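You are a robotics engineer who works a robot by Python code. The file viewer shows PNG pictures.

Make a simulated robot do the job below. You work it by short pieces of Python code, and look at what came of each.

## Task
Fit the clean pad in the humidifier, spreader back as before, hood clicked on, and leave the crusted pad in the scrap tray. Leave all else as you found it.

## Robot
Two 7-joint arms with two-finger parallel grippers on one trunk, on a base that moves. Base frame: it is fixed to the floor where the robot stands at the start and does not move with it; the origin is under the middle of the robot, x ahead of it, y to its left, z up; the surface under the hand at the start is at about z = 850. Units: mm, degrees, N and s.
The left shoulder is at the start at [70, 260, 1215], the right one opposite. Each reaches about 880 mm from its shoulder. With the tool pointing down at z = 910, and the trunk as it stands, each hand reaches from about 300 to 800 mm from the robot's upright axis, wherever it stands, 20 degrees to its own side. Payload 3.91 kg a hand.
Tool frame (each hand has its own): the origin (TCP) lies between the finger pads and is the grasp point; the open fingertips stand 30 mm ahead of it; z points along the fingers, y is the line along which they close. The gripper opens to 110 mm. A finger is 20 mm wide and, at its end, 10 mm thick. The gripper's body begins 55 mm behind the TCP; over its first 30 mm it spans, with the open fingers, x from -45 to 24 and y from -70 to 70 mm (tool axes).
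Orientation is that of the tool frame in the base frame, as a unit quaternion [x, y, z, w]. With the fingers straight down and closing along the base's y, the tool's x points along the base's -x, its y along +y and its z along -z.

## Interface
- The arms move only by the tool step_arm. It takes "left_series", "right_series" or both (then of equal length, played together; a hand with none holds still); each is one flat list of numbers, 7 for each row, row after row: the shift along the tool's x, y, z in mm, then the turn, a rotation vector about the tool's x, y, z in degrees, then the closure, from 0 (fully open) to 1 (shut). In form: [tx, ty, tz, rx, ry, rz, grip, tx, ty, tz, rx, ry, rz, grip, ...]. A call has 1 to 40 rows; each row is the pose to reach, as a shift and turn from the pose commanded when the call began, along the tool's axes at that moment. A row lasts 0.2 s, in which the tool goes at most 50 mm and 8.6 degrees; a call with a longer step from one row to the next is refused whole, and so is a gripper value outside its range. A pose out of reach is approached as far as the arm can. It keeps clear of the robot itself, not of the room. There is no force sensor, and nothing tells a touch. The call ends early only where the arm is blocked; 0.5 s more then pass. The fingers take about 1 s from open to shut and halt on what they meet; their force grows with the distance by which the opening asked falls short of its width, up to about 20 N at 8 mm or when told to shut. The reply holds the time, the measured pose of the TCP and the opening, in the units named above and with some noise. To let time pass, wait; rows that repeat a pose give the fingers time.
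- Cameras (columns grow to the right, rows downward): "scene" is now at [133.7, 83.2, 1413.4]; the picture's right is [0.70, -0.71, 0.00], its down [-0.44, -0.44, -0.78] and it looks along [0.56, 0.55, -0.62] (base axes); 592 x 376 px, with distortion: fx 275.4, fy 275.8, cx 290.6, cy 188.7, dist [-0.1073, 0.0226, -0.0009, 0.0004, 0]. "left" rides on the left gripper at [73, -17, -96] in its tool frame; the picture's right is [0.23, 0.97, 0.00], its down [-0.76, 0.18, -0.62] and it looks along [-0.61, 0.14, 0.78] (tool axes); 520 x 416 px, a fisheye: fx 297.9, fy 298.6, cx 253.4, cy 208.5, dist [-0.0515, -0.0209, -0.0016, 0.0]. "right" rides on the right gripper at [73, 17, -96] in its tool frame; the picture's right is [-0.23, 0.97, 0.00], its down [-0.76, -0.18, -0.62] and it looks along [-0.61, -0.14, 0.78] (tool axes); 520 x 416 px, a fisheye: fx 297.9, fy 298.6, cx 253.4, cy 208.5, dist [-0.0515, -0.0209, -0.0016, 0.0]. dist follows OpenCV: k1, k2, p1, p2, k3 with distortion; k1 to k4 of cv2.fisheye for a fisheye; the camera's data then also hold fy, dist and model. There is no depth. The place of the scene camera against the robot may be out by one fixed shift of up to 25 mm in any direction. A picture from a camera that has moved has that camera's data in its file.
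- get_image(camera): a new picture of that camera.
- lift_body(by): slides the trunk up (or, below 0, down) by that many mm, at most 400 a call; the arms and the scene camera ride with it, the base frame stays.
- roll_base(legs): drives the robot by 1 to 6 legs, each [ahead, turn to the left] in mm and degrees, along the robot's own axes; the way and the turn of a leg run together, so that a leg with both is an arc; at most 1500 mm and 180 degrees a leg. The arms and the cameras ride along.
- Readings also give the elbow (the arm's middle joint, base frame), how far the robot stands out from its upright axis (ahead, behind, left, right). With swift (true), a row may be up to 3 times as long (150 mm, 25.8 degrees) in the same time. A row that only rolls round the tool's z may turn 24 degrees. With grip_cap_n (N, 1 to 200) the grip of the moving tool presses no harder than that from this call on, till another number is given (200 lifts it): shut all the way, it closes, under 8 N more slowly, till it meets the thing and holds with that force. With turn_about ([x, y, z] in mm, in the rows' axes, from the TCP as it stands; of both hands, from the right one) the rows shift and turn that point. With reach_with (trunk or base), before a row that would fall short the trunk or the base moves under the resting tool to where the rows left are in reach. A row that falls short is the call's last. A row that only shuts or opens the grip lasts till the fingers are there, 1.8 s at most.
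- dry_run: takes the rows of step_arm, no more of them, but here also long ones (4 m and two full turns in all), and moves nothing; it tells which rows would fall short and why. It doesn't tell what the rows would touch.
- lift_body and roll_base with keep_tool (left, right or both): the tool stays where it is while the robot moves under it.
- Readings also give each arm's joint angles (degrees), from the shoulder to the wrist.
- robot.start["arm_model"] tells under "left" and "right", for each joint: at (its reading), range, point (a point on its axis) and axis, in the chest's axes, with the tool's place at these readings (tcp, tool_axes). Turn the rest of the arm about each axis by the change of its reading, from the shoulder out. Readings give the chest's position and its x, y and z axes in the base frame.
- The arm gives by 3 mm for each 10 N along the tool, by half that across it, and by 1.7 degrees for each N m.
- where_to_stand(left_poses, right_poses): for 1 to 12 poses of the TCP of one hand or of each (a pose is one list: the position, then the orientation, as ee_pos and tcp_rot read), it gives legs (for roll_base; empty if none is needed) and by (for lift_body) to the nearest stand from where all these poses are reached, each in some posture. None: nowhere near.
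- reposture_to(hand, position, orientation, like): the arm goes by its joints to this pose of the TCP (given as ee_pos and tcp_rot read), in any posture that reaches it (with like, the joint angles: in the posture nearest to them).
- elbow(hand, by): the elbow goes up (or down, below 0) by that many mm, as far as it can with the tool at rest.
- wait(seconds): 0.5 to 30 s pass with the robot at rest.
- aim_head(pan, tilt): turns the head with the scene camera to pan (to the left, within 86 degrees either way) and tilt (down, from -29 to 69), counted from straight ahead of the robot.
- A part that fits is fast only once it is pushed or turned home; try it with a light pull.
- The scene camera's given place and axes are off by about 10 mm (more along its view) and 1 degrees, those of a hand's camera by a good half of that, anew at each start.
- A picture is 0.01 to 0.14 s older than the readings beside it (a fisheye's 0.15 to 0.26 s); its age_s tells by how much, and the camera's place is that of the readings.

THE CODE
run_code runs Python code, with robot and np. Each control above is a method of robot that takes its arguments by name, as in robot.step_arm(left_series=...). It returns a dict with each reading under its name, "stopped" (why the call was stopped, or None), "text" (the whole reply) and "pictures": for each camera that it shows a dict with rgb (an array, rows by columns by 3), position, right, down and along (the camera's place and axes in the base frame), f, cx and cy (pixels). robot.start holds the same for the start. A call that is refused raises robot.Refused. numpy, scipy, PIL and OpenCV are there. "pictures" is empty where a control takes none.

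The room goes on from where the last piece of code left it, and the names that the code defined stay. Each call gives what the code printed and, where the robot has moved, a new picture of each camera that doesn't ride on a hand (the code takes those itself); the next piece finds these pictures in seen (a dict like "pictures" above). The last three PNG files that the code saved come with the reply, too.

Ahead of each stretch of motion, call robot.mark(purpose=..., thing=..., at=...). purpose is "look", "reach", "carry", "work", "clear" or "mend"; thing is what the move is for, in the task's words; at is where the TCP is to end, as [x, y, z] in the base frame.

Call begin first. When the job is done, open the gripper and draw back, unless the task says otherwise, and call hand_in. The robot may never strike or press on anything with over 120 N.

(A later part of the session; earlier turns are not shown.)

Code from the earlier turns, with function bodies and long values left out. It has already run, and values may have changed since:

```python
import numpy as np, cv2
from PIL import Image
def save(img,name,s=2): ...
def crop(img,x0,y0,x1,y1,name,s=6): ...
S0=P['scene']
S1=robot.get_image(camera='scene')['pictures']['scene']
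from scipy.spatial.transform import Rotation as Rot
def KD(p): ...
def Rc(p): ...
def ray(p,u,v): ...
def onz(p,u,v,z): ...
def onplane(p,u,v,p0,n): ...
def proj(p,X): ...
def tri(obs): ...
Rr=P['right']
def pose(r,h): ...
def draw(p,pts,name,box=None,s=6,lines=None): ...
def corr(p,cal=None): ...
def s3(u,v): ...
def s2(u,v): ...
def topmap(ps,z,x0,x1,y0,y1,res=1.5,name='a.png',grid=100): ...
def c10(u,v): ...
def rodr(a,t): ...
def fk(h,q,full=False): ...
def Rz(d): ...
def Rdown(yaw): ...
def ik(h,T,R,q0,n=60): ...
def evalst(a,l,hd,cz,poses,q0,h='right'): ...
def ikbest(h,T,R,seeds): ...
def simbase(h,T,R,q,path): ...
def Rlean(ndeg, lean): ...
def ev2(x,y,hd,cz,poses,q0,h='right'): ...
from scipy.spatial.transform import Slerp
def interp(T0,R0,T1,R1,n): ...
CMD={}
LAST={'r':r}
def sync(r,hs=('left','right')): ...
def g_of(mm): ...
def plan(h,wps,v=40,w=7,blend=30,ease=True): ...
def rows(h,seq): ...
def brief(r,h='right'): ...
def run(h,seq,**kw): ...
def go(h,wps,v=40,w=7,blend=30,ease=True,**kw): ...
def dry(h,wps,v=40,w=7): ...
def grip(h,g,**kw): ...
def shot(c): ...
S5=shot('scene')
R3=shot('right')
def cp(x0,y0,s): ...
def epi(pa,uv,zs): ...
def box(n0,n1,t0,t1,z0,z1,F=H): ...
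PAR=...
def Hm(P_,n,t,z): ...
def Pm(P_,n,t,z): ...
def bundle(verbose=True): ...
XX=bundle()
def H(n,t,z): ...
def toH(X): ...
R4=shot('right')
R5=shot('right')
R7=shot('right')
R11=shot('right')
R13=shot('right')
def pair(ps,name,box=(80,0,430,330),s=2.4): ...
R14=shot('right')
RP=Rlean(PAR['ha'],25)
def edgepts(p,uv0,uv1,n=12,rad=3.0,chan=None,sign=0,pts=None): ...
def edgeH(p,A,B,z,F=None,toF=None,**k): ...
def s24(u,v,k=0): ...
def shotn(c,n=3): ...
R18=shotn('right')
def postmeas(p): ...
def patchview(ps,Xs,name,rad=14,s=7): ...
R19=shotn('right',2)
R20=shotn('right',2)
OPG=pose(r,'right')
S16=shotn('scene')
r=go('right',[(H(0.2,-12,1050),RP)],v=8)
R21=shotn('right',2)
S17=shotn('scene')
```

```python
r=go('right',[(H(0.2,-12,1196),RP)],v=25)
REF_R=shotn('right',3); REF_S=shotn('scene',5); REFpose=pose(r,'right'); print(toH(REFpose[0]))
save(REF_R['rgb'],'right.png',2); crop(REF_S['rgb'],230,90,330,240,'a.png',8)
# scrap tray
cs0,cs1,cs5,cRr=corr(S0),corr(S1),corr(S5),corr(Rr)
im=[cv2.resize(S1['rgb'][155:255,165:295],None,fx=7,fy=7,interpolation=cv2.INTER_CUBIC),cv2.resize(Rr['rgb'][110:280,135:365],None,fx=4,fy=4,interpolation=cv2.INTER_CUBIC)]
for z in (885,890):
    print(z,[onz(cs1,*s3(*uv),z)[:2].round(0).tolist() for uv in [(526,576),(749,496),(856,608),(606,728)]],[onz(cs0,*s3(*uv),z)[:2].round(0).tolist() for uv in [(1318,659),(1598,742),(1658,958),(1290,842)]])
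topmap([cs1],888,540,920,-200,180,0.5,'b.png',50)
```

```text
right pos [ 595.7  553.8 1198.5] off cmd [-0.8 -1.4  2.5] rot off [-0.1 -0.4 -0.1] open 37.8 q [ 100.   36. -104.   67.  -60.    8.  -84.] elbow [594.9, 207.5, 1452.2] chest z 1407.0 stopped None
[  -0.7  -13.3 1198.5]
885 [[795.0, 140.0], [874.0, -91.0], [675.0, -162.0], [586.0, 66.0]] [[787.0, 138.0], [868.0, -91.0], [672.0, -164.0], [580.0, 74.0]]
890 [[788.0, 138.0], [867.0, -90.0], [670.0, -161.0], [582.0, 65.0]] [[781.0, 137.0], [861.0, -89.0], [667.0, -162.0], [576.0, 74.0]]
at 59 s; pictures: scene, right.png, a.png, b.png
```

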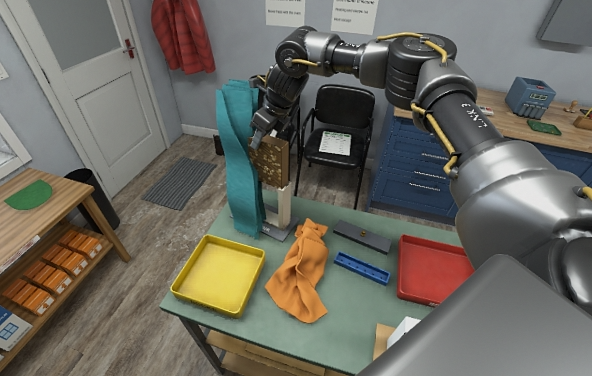

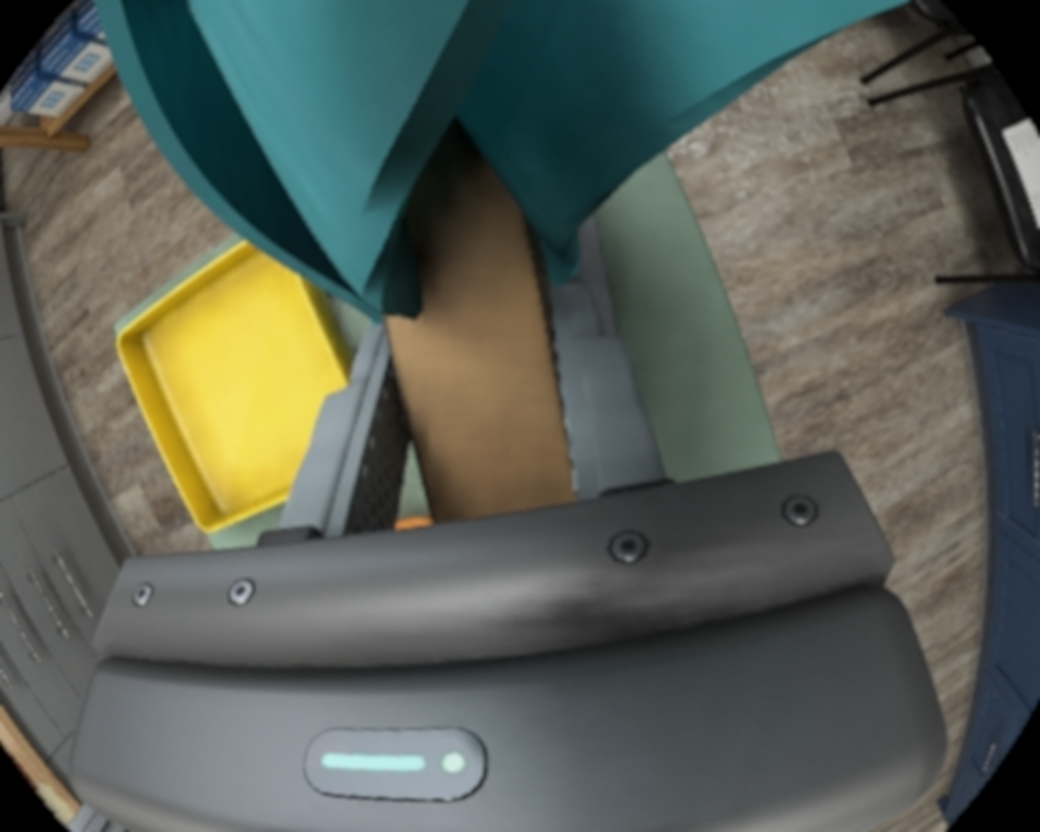

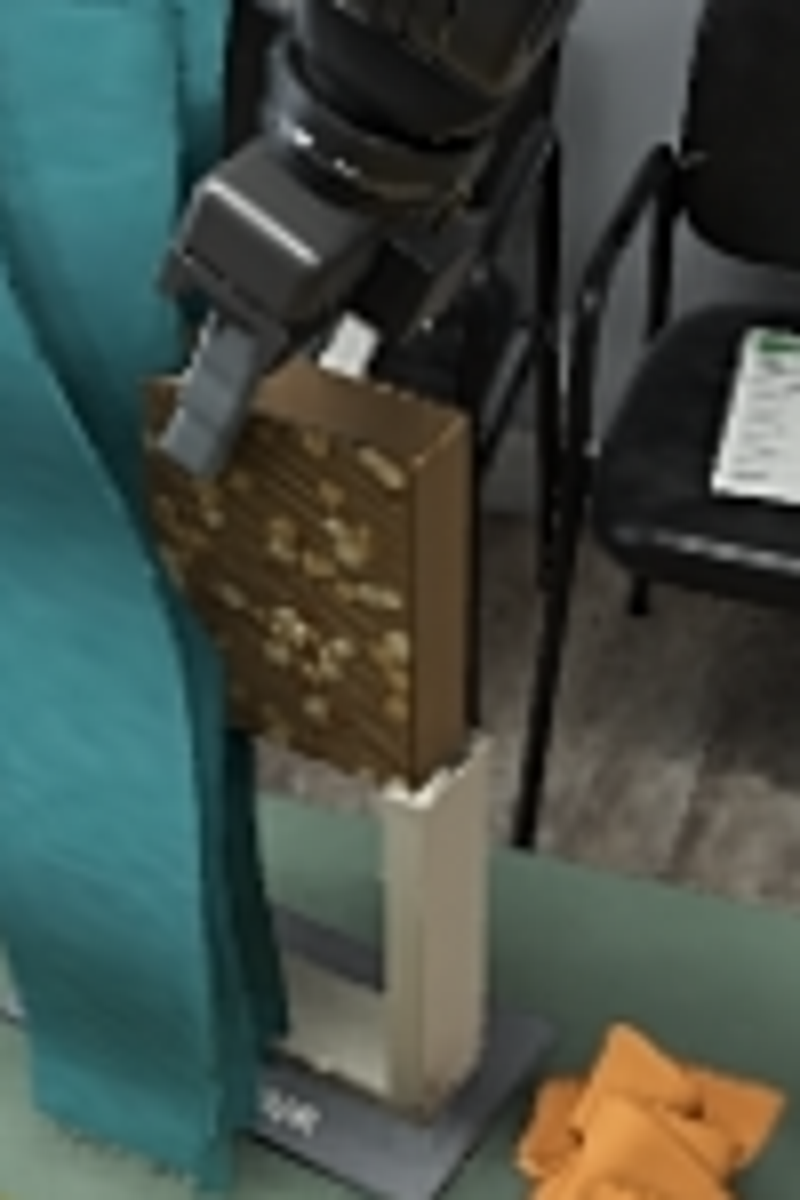

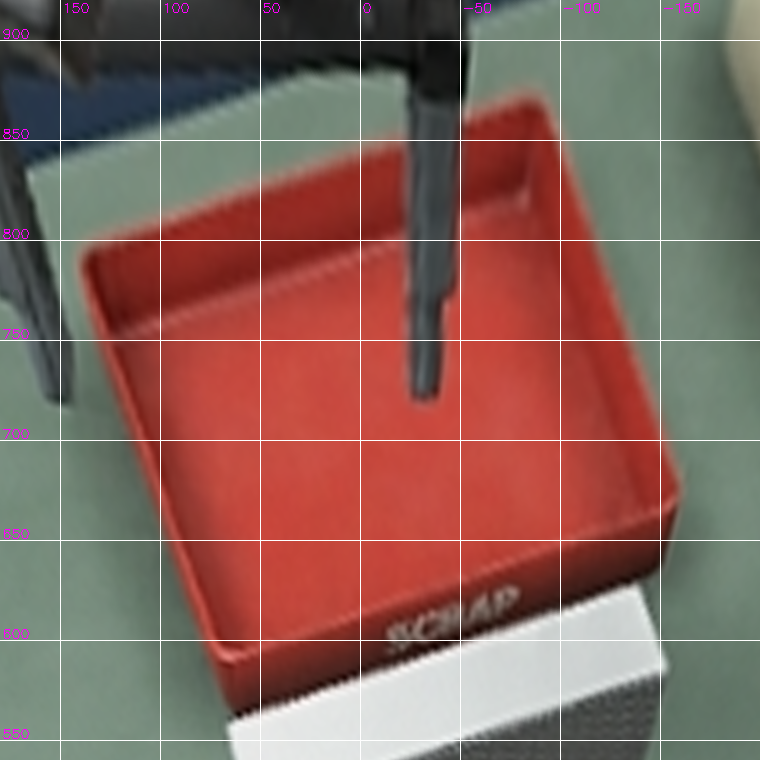

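```python
TC=np.array([730,-10,0.]); TA=20.
Aa=Rz(TA)@[1,0,0]; Ll=Rz(TA)@[0,1,0]; Z=np.array([0,0,1.])
PH=158.  # TCP above the pad's bottom
def laypose(side,phi,lift=0,edge=98,floor=853.):
    # pad's length along Aa; it tips toward side*Ll about its bottom edge on that side
    R0=Rlean(TA-90,25); d=side*Ll
    piv=TC-d*(edge-37)+Z*floor   # bottom edge that stays on the floor
    T0=piv-d*18.5-Aa*11+Z*PH
    Q=Rot.from_rotvec(np.cross(Z,d)*np.radians(phi)).as_matrix()
    return piv+Q@(T0-piv)+Z*lift,Q@R0
base=np.array(LAST['r']['chest position']); hd=68.2; Rb=Rz(hd)
def simpath(wps,cz=None,v=60,w=12):
    q=np.array(LAST['r']['right_joint angles']); b=base.copy(); b[2]=cz or LAST['r']['chest position'][2]
    for T,R,g in plan('right',wps,v,w,ease=False):
        q,e,m=ik('right',Rb.T@(T-b),Rb.T@R,q,25); pts=fk('right',q,True)[2]
        print(T.round(0),q.round(0),round(e,1),round(m),'elbow',(Rb@pts[3]+b).round(0))
for side in (-1,1):
    print('side',side)
    simpath([(H(0,-12,1222),RP),(H(20,-200,1222),RP),laypose(side,30,120),laypose(side,60,30),laypose(side,68,0)])
```

```text
side -1
[ 604.  523. 1222.] [ 102.   42. -102.   73.  -63.    8.  -83.] 0.0 21 elbow [ 613.  175. 1463.]
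[ 617.  465. 1222.] [ 103.   51. -101.   86.  -65.    5.  -82.] 0.0 19 elbow [ 641.  118. 1460.]
[ 629.  407. 1222.] [ 104.   60. -100.   95.  -66.    4.  -82.] 0.0 18 elbow [ 658.   61. 1455.]
[ 642.  350. 1216.] [104.  70. -98. 104. -67.   2. -79.] 0.0 17 elbow [ 668.   -0. 1440.]
[ 654.  294. 1202.] [ 98.  80. -93. 111. -65.  -1. -71.] 0.0 19 elbow [ 666.  -68. 1418.]
[ 666.  238. 1187.] [ 90.  91. -88. 117. -61.  -3. -65.] 0.0 23 elbow [ 651. -134. 1408.]
[ 678.  182. 1172.] [ 81. 101. -86. 120. -52.  -3. -60.] 0.0 24 elbow [ 626. -194. 1416.]
[ 690.  126. 1157.] [ 74. 110. -89. 121. -40.  -2. -56.] 0.0 23 elbow [ 595. -242. 1435.]
[ 702.   70. 1142.] [ 70. 117. -95. 120. -29.  -0. -53.] 0.0 24 elbow [ 565. -275. 1453.]
[ 714.   14. 1127.] [  68.  122. -103.  118.  -20.    2.  -49.] 0.0 25 elbow [ 540. -297. 1467.]
[ 724.  -26. 1094.] [  70.  123. -116.  110.   -6.   11.  -48.] 0.0 24 elbow [ 533. -305. 1456.]
[ 733.  -50. 1040.] [  90.  123. -137.   95.    0.   27.  -51.] 0.0 10 elbow [ 525. -315. 1385.]
[741. -72. 986.] [ 119.  132. -142.   74.  -26.   44.  -69.] 0.0 5 elbow [ 491. -309. 1271.]
[747. -88. 929.] [ 141.  129. -146.   41.  -46.   66.  -91.] 102.5 1 elbow [ 528. -243. 1216.]
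side 1
[ 604.  523. 1222.] [ 102.   42. -102.   73.  -63.    8.  -83.] 0.0 21 elbow [ 612.  175. 1463.]
[ 616.  465. 1222.] [ 103.   51. -101.   86.  -65.    5.  -82.] 0.0 19 elbow [ 641.  118. 1460.]
[ 629.  408. 1222.] [ 104.   60. -100.   95.  -66.    4.  -82.] 0.0 18 elbow [ 658.   61. 1455.]
[ 642.  351. 1216.] [ 105.   68. -100.  104.  -69.    0.  -78.] 0.0 15 elbow [ 667.    9. 1447.]
[ 654.  295. 1202.] [ 107.   74. -102.  114.  -75.   -8.  -66.] 0.0 9 elbow [ 668.  -27. 1440.]
[ 666.  240. 1187.] [ 108.   78. -104.  121.  -81.  -15.  -54.] 0.0 3 elbow [ 667.  -56. 1433.]
[ 677.  184. 1172.] [ 114.   81. -114.  126.  -83.  -21.  -41.] 28.3 1 elbow [ 664.  -79. 1430.]
[ 689.  128. 1157.] [ 121.   84. -124.  130.  -83.  -26.  -28.] 83.1 1 elbow [ 661.  -98. 1424.]
[ 701.   73. 1142.] [ 116.   88. -121.  132.  -83.  -29.  -16.] 155.2 1 elbow [ 657. -116. 1411.]
[ 713.   17. 1127.] [ 100.   91. -108.  131.  -83.  -32.   -5.] 208.2 1 elbow [ 651. -134. 1402.]
[ 715.   -1. 1093.] [ 119.   78. -146.  126.  -83.  -37.    8.] 161.3 1 elbow [ 666.  -65. 1430.]
[ 707.   22. 1040.] [  94.   57. -146.  115.  -83.  -33.   20.] 98.9 1 elbow [ 657.   77. 1396.]
[698.  45. 986.] [  79.   41. -146.   98.  -83.  -24.   21.] 83.7 1 elbow [ 615.  160. 1324.]
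[693.  60. 929.] [  66.   30. -146.   76.  -83.  -17.   12.] 74.6 1 elbow [ 560.  194. 1245.]
at 59 s; pictures: none, as the robot has not moved
```

```python
for cz in (1320,1260):
    print(cz); simpath([(H(0,-12,1222),RP),(H(20,-200,1222),RP),laypose(-1,30,120),laypose(-1,60,30),laypose(-1,68,0)],cz,v=90,w=15)
t=dry('right',[(H(0,-12,1222),RP),(H(20,-200,1222),RP),laypose(-1,30,120),laypose(-1,60,30),laypose(-1,68,0)])
```

```text
1320
[ 609.  498. 1222.] [ 114.   43. -106.   76.  -69.   14.  -82.] 0.0 15 elbow [ 612.  149. 1433.]
[ 628.  415. 1222.] [ 119.   56. -107.   92.  -71.   13.  -80.] 0.0 13 elbow [ 644.   68. 1426.]
[ 644.  339. 1214.] [ 121.   69. -105.  103.  -75.   10.  -75.] 0.0 9 elbow [ 661.  -10. 1398.]
[ 659.  272. 1196.] [118.  82. -98. 113. -77.   6. -64.] 0.0 7 elbow [ 662.  -84. 1355.]
[ 673.  205. 1178.] [106.  95. -85. 119. -77.   4. -56.] 0.0 7 elbow [ 642. -158. 1323.]
[ 687.  138. 1160.] [ 89. 108. -75. 123. -66.   5. -50.] 0.0 18 elbow [ 601. -235. 1330.]
[ 702.   71. 1142.] [ 81. 120. -79. 123. -54.   6. -47.] 0.0 21 elbow [ 550. -292. 1351.]
[ 716.    4. 1124.] [ 81. 129. -86. 120. -46.   8. -43.] 0.0 18 elbow [ 504. -329. 1357.]
[ 728.  -36. 1072.] [  87.  133. -103.  110.  -34.   18.  -50.] 0.0 14 elbow [ 479. -346. 1323.]
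[ 738.  -65. 1005.] [ 101.  133. -121.   94.  -27.   35.  -58.] 0.0 14 elbow [ 475. -343. 1258.]
[747. -88. 929.] [ 122.  133. -136.   67.  -37.   55.  -73.] 0.0 11 elbow [ 490. -305. 1173.]
1260
[ 609.  498. 1222.] [ 122.   40. -111.   71.  -72.   21.  -83.] 0.0 12 elbow [ 593.  152. 1413.]
[ 628.  415. 1222.] [ 128.   52. -112.   87.  -74.   20.  -80.] 0.0 10 elbow [ 629.   70. 1407.]
[ 644.  339. 1214.] [ 133.   65. -111.   99.  -78.   17.  -75.] 0.0 6 elbow [ 651.   -6. 1377.]
[ 659.  272. 1196.] [ 133.   78. -104.  110.  -83.   12.  -63.] 2.2 1 elbow [ 659.  -75. 1327.]
[ 673.  205. 1178.] [121.  91. -86. 117. -83.  10. -54.] 47.2 1 elbow [ 650. -137. 1276.]
[ 687.  138. 1160.] [ 88. 105. -60. 121. -78.  11. -47.] 0.0 6 elbow [ 610. -221. 1278.]
[ 702.   71. 1142.] [ 75. 120. -63. 123. -60.  13. -42.] 0.0 21 elbow [ 548. -290. 1318.]
[ 716.    4. 1124.] [ 76. 130. -72. 121. -52.  14. -39.] 0.0 17 elbow [ 499. -328. 1322.]
[ 728.  -36. 1072.] [ 86. 135. -91. 113. -42.  21. -46.] 0.0 12 elbow [ 471. -351. 1278.]
[ 738.  -65. 1005.] [  97.  136. -109.   99.  -34.   35.  -54.] 0.0 11 elbow [ 464. -353. 1221.]
[747. -88. 929.] [ 113.  135. -125.   78.  -36.   52.  -65.] 0.0 12 elbow [ 475. -329. 1146.]
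right hand would fall short: row 25 (row 25: joint 3 at its end (1 is at the shoulder); short by 12.0 mm and 2.0 degrees; another posture of the arm reaches the last pose; with reach_with the robot looks for a place from which the rows are in reach)
at 59 s; pictures: scene
```

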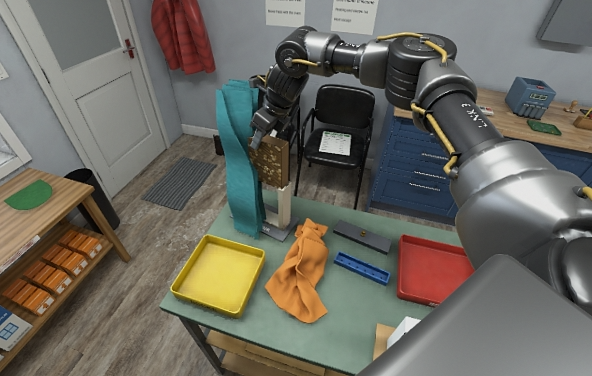

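```python
def handpts(op):
    P_=[]
    for s in (-1,1):
        for z in np.linspace(-55,30,18):
            th=10 if z>10 else 17
            for x in (-10,10):
                for y in (op/2,op/2+th): P_.append([x,s*y,z])
    for z in np.linspace(-110,-55,12):
        for x in np.linspace(-45,24,8):
            for y in (-72,-35,0,35,72): P_.append([x,y,z])
    return np.array(P_)
def trayclear(T,R,op):
    X=T+handpts(op)@R.T-TC; a=X@Aa; l=X@Ll; z=X[:,2]
    dr=np.abs(np.maximum(np.abs(a)-108,np.abs(l)-120))
    return round((z-853).min(),1), round(np.hypot(np.maximum(dr-4,0),np.maximum(z-888,0)).min(),1)
LP=laypose(-1,64,0,edge=120)
print(LP[0],trayclear(*LP,38),trayclear(*LP,92))
for d,u in ((20,0),(38,2),(45,15),(50,40)): print(d,u,trayclear(LP[0]-Ll*d+Z*u,LP[1],92))
wp=[(H(0.2,-12,1224),RP),(H(20,-200,1224),RP),laypose(-1,40,130,edge=120),laypose(-1,62,45,edge=120),laypose(-1,64,12,edge=120)]
t=dry('right',wp+[LP,(LP[0]-Ll*40,LP[1]),(LP[0]-Ll*50+Z*60,LP[1])],v=45,w=8)
```

```text
[737.1 -61.6 938.9] (np.float64(34.7), np.float64(2.4)) (np.float64(21.8), np.float64(2.4))
20 0 (np.float64(21.8), np.float64(2.5))
38 2 (np.float64(23.8), np.float64(0.0))
45 15 (np.float64(36.8), np.float64(5.4))
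50 40 (np.float64(61.8), np.float64(28.4))
every row is in reach
at 59 s; pictures: scene
```

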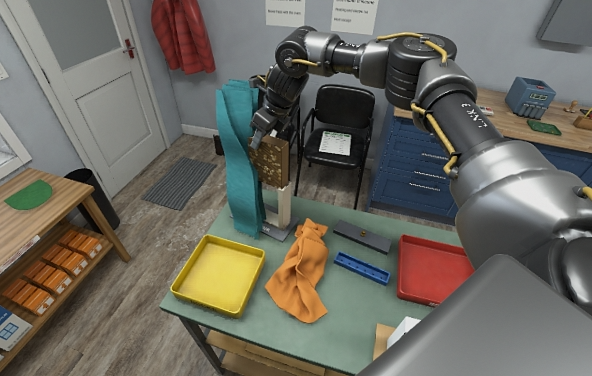

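```python
def lay(phi,lift):
    T,R=laypose(-1,phi,lift,edge=118); return (T+Aa*7,R)
LP=lay(60,0)
print(LP[0],trayclear(*LP,38),trayclear(*LP,96))
for d,u in ((20,0),(38,2),(45,15),(50,40)): print(d,u,trayclear(LP[0]-Ll*d+Z*u,LP[1],96))
robot.mark(purpose='carry',thing='crusted pad',at=LP[0].tolist())
wp=[(H(0.2,-12,1228),RP),(H(20,-215,1228),RP),lay(42,140),lay(60,50),lay(60,14)]
seq=plan('right',wp,v=42,w=7.5,blend=16); print(len(seq))
# clearance of the pad's bottom corners over the posts on the way
for T,R,g in seq[:12]:
    Q=R@RP.T; c=[toH(T+Q@(Rz(PAR['ha'])@np.array([n,t,-158.]))) for n in (-19,19) for t in (-74,98)]; print(np.min(c,0).round(0),np.max(c,0).round(0))
```

```text
[742.2 -55.1 948. ] (np.float64(48.1), np.float64(14.7)) (np.float64(29.1), np.float64(14.7))
20 0 (np.float64(29.1), np.float64(11.7))
38 2 (np.float64(31.1), np.float64(4.4))
45 15 (np.float64(44.1), np.float64(12.6))
50 40 (np.float64(69.1), np.float64(37.1))
23
[ -19.  -87. 1059.] [  19.   85. 1059.]
[ -16. -117. 1070.] [  22.   55. 1070.]
[ -12. -158. 1070.] [  26.   14. 1070.]
[  -8. -198. 1070.] [  30.  -26. 1070.]
[  -4. -239. 1070.] [  34.  -67. 1070.]
[   0. -279. 1070.] [  38. -107. 1070.]
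[  -8. -310. 1060.] [  44. -135. 1067.]
[ -19. -336. 1049.] [  51. -160. 1063.]
[ -29. -360. 1038.] [  59. -186. 1060.]
[ -37. -382. 1029.] [  67. -212. 1056.]
[ -44. -403. 1021.] [  75. -239. 1053.]
[ -49. -423. 1014.] [  84. -267. 1049.]
at 59 s; pictures: none, as the robot has not moved
```

```python
r=run('right',seq)
R22=shotn('right',2); save(R22['rgb'],'right.png',2)
S18=shotn('scene',2); crop(S18['rgb'],330,180,560,340,'a.png',6)
```

```text
right pos [742.  -57.4 964.7] off cmd [-0.2 -2.3  2.7] rot off [-0.1 -0.2 -0.2] open 37.8 q [ 128.  134. -141.   69.  -38.   42.  -78.] elbow [488.4, -291.3, 1232.9] chest z 1407.1 stopped None
at 65 s; pictures: scene, right.png, a.png
```

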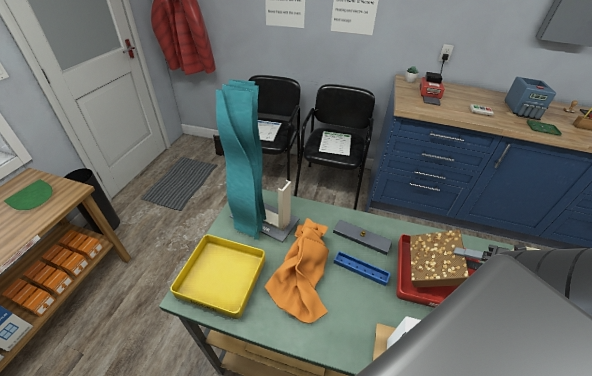

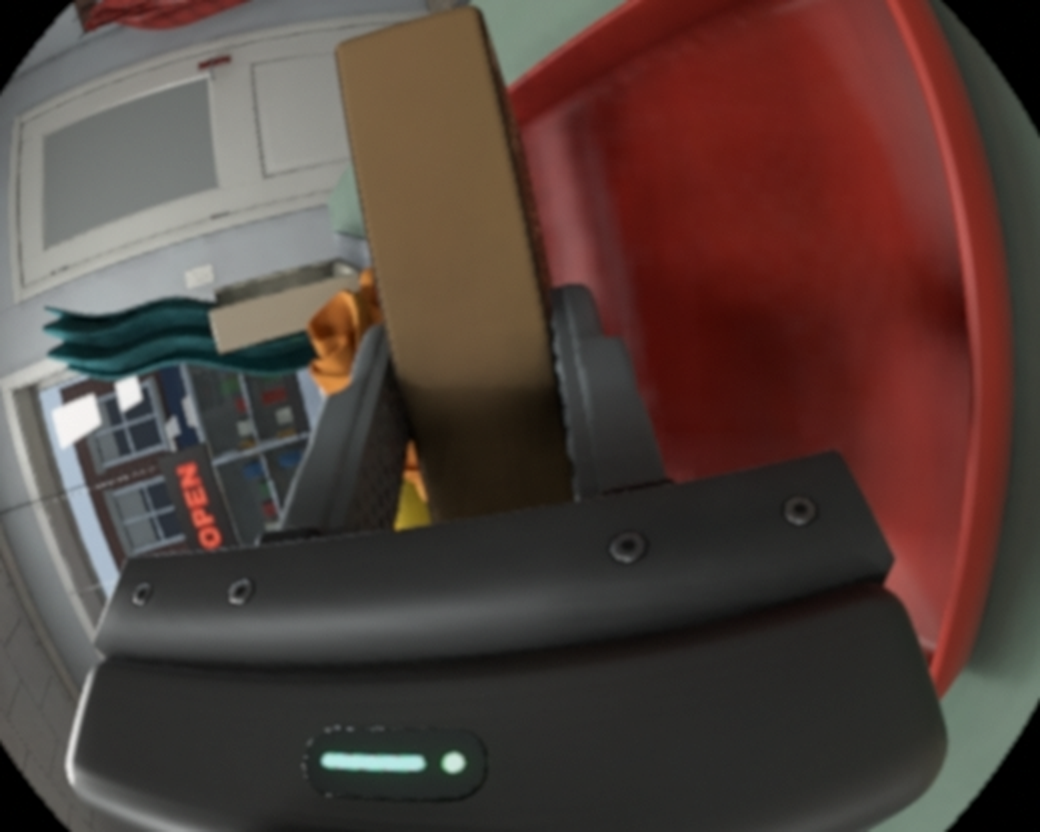

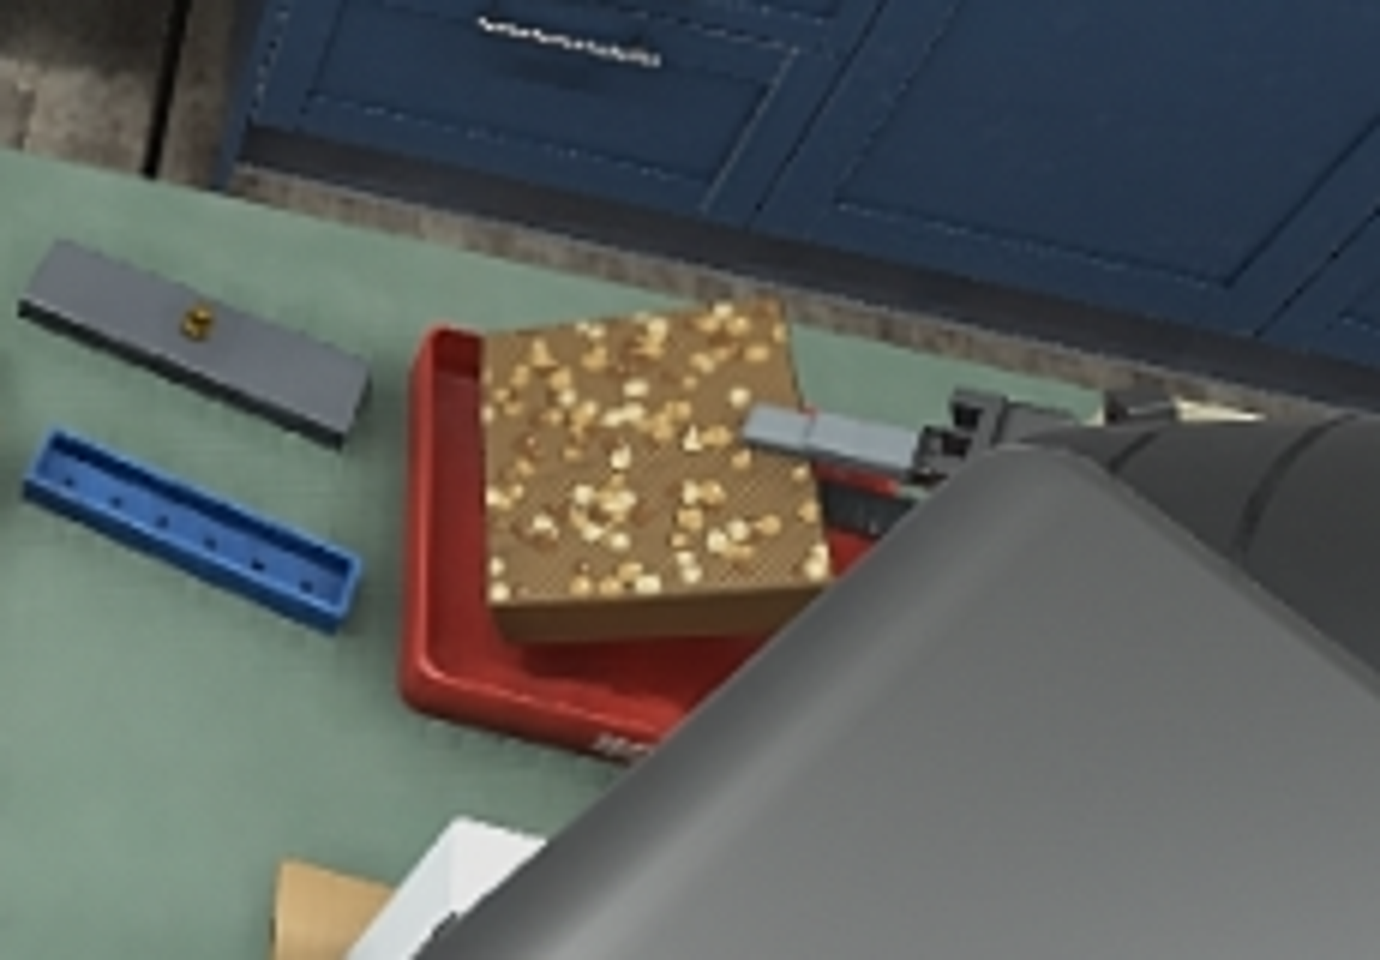

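```python
c22=corr(R22)
def toT(X): X=np.array(X)-TC; return np.array([X@Aa,X@Ll,X[2]])
print('far rim',[toT(onz(c22,*s2(*uv),888)) for uv in [(512,88),(570,42),(625,3)]],'right rim',[toT(onz(c22,*s2(*uv),888)) for uv in [(905,20),(975,200),(985,450),(950,660)]])
T,R=pose(R22['r'],'right'); Q=R@RP.T; up=Q@Z; ex=Q@(Rz(PAR['ha'])@[0,1,0]); ey=R[:,1]
for d in (-2,-4):
    cs=[onplane(c22,*s2(*uv),T+up*d,up) for uv in [(336,47),(477,7)]]; print('pad left top corners',[toT(c) for c in cs],[( round((c-T)@ex,1), round((c-T)@ey,1)) for c in cs])
far=max(toT(c)[0] for c in cs); assert far<100
r=go('right',[lay(60,-1)],v=6)
robot.mark(purpose='clear',thing='crusted pad',at=(LP[0]-Ll*50+Z*50).tolist())
T,R=CMD['right']
r=run('right',[(T,R,g_of(o)) for o in (44,54,66,78,88,96)])
R23=shotn('right',2); save(R23['rgb'],'right.png',2)
S19=shotn('scene',2); crop(S19['rgb'],330,180,560,340,'a.png',6)
```

```text
far rim [array([102.5,  45.3, 888. ]), array([102.5,  -3.1, 888. ]), array([102.4, -37.4, 888. ])] right rim [array([  64.1, -127.3,  888. ]), array([  23.6, -130.2,  888. ]), array([ -27.9, -127.7,  888. ]), array([ -84.5, -127.5,  888. ])]
pad left top corners [array([ 84.8, -38.5, 978.8]), array([ 84.7, -55.7, 949.3])] [(np.float64(89.7), np.float64(-17.2)), (np.float64(89.7), np.float64(16.9))]
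pad left top corners [array([ 85.9, -36.5, 978.3]), array([ 85.8, -53.9, 948.4])] [(np.float64(90.8), np.float64(-17.8)), (np.float64(90.7), np.float64(16.8))]
right pos [742.7 -57.1 949.5] off cmd [ 0.5 -2.   2.5] rot off [-0.1 -0.2 -0.2] open 37.8 q [ 131.  133. -144.   66.  -37.   44.  -80.] elbow [493.7, -283.2, 1225.8] chest z 1407.1 stopped None
right pos [742.1 -56.4 947.9] off cmd [-0.1 -1.3  0.9] rot off [0.2 0.2 0.3] open 96.4 q [ 131.  133. -145.   64.  -37.   45.  -80.] elbow [496.8, -283.1, 1226.8] chest z 1406.8 stopped None
at 68 s; pictures: scene, right.png, a.png
```

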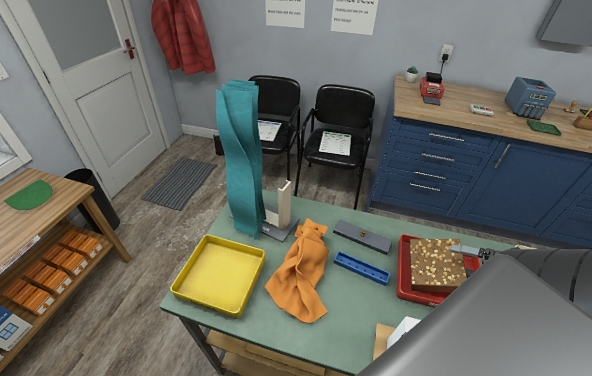

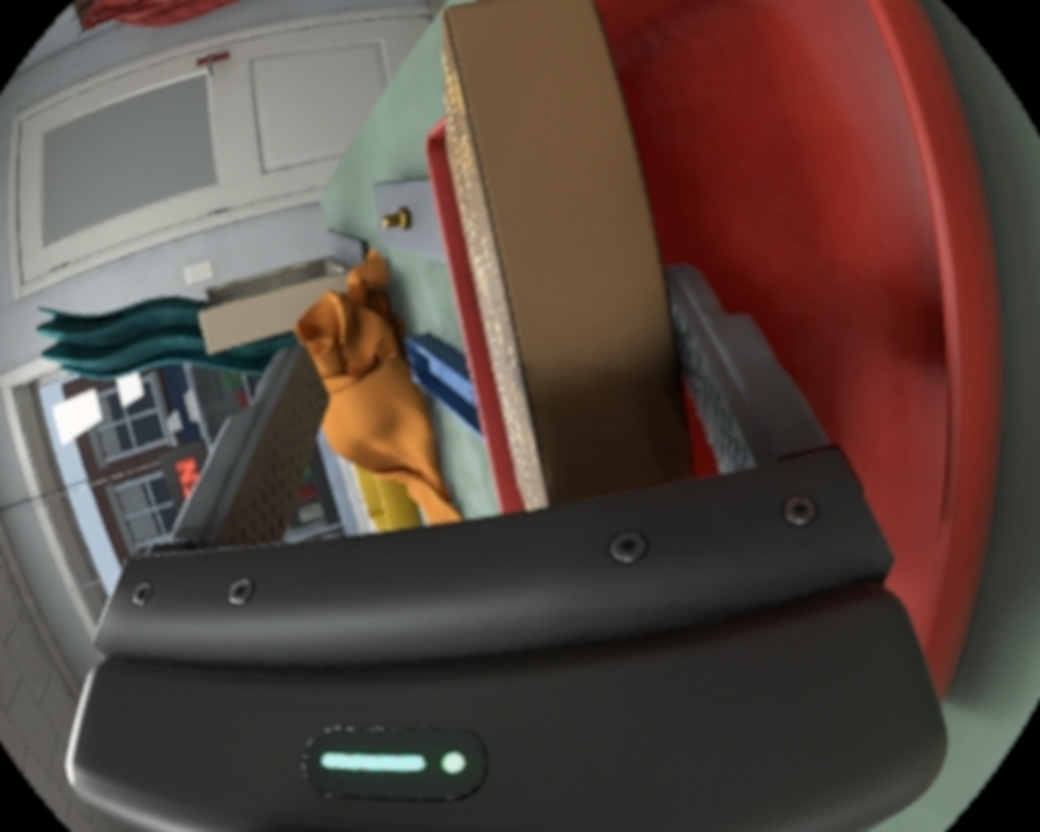

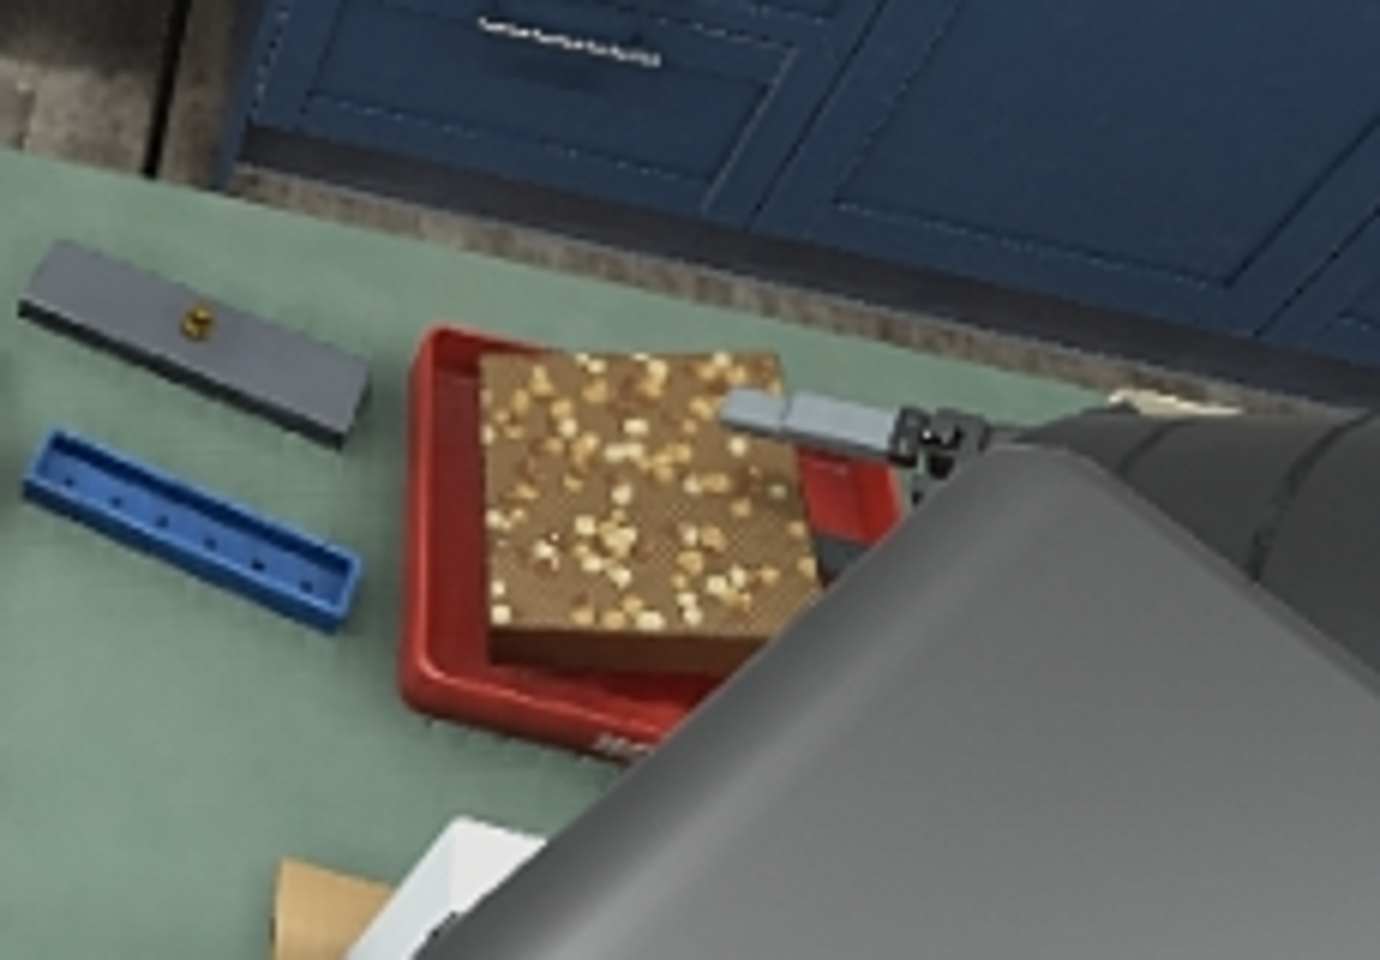

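```python
def Pp(n,t,z): return Pm(PAR,n,t,z)
def toP(X): return Rz(PAR['pa']).T@(np.array(X)-[PAR['px'],PAR['py'],0])
RC=Rlean(PAR['pa'],25)
T,R=CMD['right']
wp1=[(T-Ll*20+Z*1,R),(T-Ll*40+Z*6,R)]
wp2=[(T-Ll*48+Z*70,R),(np.array([640,-105,1105.]),Slerp([0,1],Rot.from_matrix([R,RC]))(0.45).as_matrix(),g_of(80)),(Pp(0,-35,1100),RC,g_of(60))]
t=dry('right',wp1+wp2+[(Pp(0,-12,1013),RC),(Pp(0,-12,1075),RC),(Pp(60,100,1150),RC)],v=45,w=8)
simpath(wp1+wp2+[(Pp(0,-12,1013),RC)],v=70,w=14)
```

```text
right hand would fall short: row 20, 21, 22, 23, 24 (row 20: joint 4 at its end (1 is at the shoulder); short by 4.0 mm and 0.0 degrees; the last pose is in reach with the trunk moved by -250.0 mm; with reach_with the robot looks for a place from which the rows are in reach)
[757. -95. 978.] [ 129.  131. -137.   59.  -49.   48.  -87.] 0.0 10 elbow [ 504. -284. 1242.]
[ 746. -101. 1026.] [ 120.  133. -126.   69.  -52.   45.  -87.] 0.0 14 elbow [ 489. -310. 1269.]
[ 713. -102. 1051.] [ 111.  134. -123.   80.  -50.   45.  -93.] 0.0 13 elbow [ 477. -332. 1304.]
[ 680. -103. 1075.] [ 100.  135. -120.   90.  -46.   44.  -98.] 0.0 12 elbow [ 467. -348. 1347.]
[ 647. -104. 1099.] [  89.  136. -116.  100.  -41.   42. -103.] 0.0 11 elbow [ 460. -357. 1396.]
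[ 612. -100. 1104.] [  80.  136. -116.  110.  -34.   37. -110.] 0.0 11 elbow [ 459. -356. 1439.]
[ 575.  -93. 1103.] [  70.  135. -116.  119.  -26.   30. -118.] 0.0 12 elbow [ 466. -346. 1479.]
[ 539.  -86. 1102.] [  60.  134. -117.  128.  -19.   19. -126.] 0.0 13 elbow [ 479. -328. 1515.]
[ 502.  -79. 1101.] [  53.  133. -117.  137.  -15.    7. -137.] 0.0 7 elbow [ 493. -311. 1537.]
[ 478.  -69. 1075.] [  54.  127. -124.  141.  -11.   -6. -144.] 0.0 3 elbow [ 519. -300. 1515.]
[ 473.  -53. 1013.] [  55.  112. -138.  135.    6.  -12. -148.] 0.0 9 elbow [ 582. -255. 1457.]
at 68 s; pictures: scene
```

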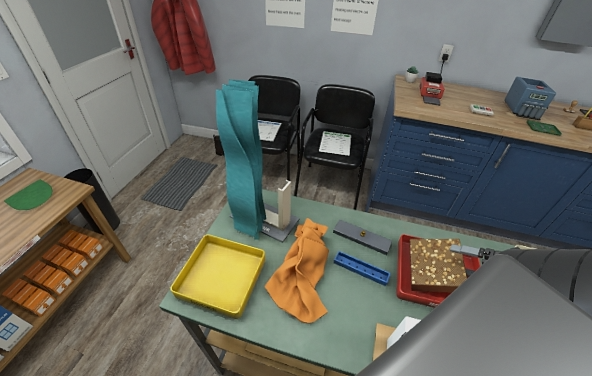

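```python
wp2[-1]=(Pp(0,-35,1095),RC,g_of(60))
t=dry('right',wp1+wp2+[(Pp(0,-12,1013),RC),(Pp(0,-12,1060),RC),(Pp(110,50,1095),RC),(H(0,-240,1225),RP)],v=48,w=8.4)
if 'every row' in t['text']:
    r=go('right',wp1,v=14,blend=8)
    R24=shotn('right',1); S20=shotn('scene',1); crop(S20['rgb'],330,180,560,340,'a.png',6); save(R24['rgb'],'right.png',2)
```

```text
every row is in reach
right pos [755.6 -93.9 955.2] off cmd [-0.3 -1.2  2.2] rot off [0.1 0.1 0.2] open 96.0 q [ 130.  130. -147.   57.  -37.   53.  -81.] elbow [510.3, -277.0, 1238.7] chest z 1406.8 stopped None
at 69 s; pictures: scene, a.png, right.png
```

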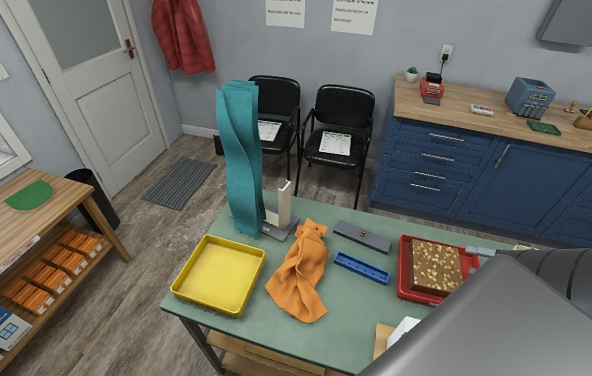

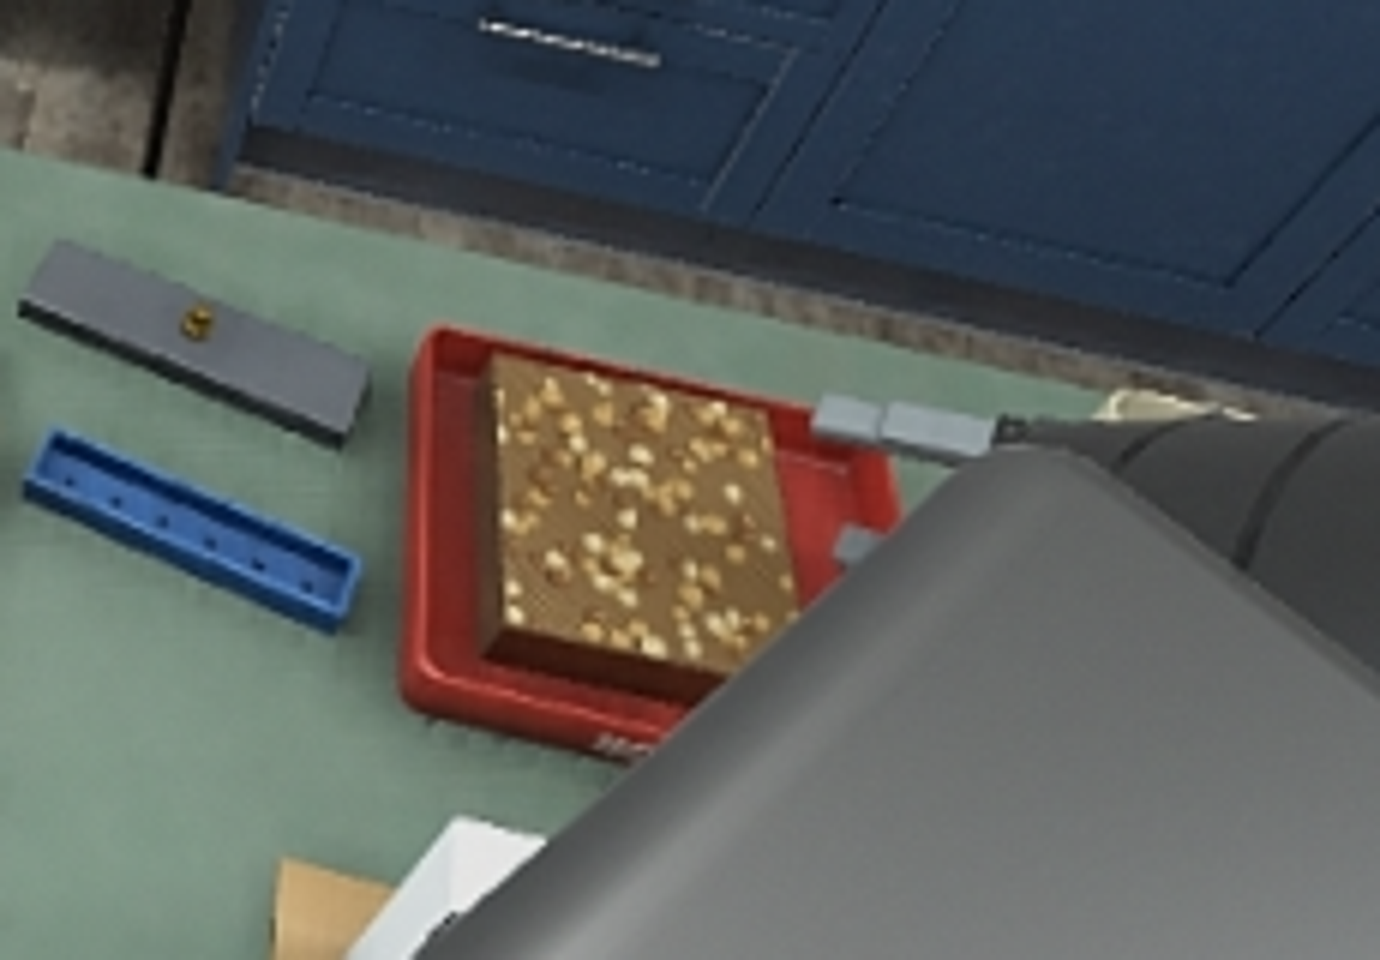

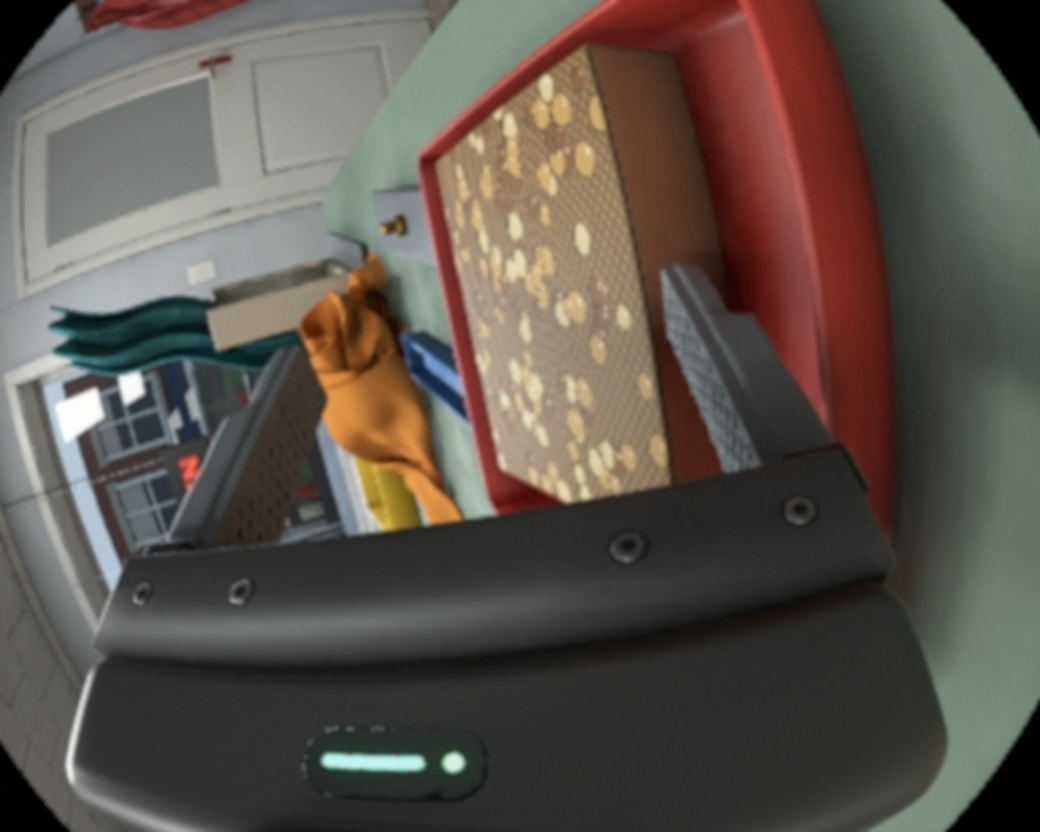

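```python
robot.mark(purpose='reach',thing='clean pad',at=Pp(0,-12,1013).tolist())
r=go('right',wp2,v=42,w=7.5,blend=30)
R25=shotn('right',3); save(R25['rgb'],'right.png',3)
```

```text
right pos [ 479.7  -77.8 1096.8] off cmd [-0.3 -2.8  1.8] rot off [-0.  -0.3  0.2] open 64.0 q [  69.  139. -116.  143.  -35.   -0. -140.] elbow [445.6, -353.7, 1484.4] chest z 1403.6 stopped None
at 73 s; pictures: scene, right.png
```

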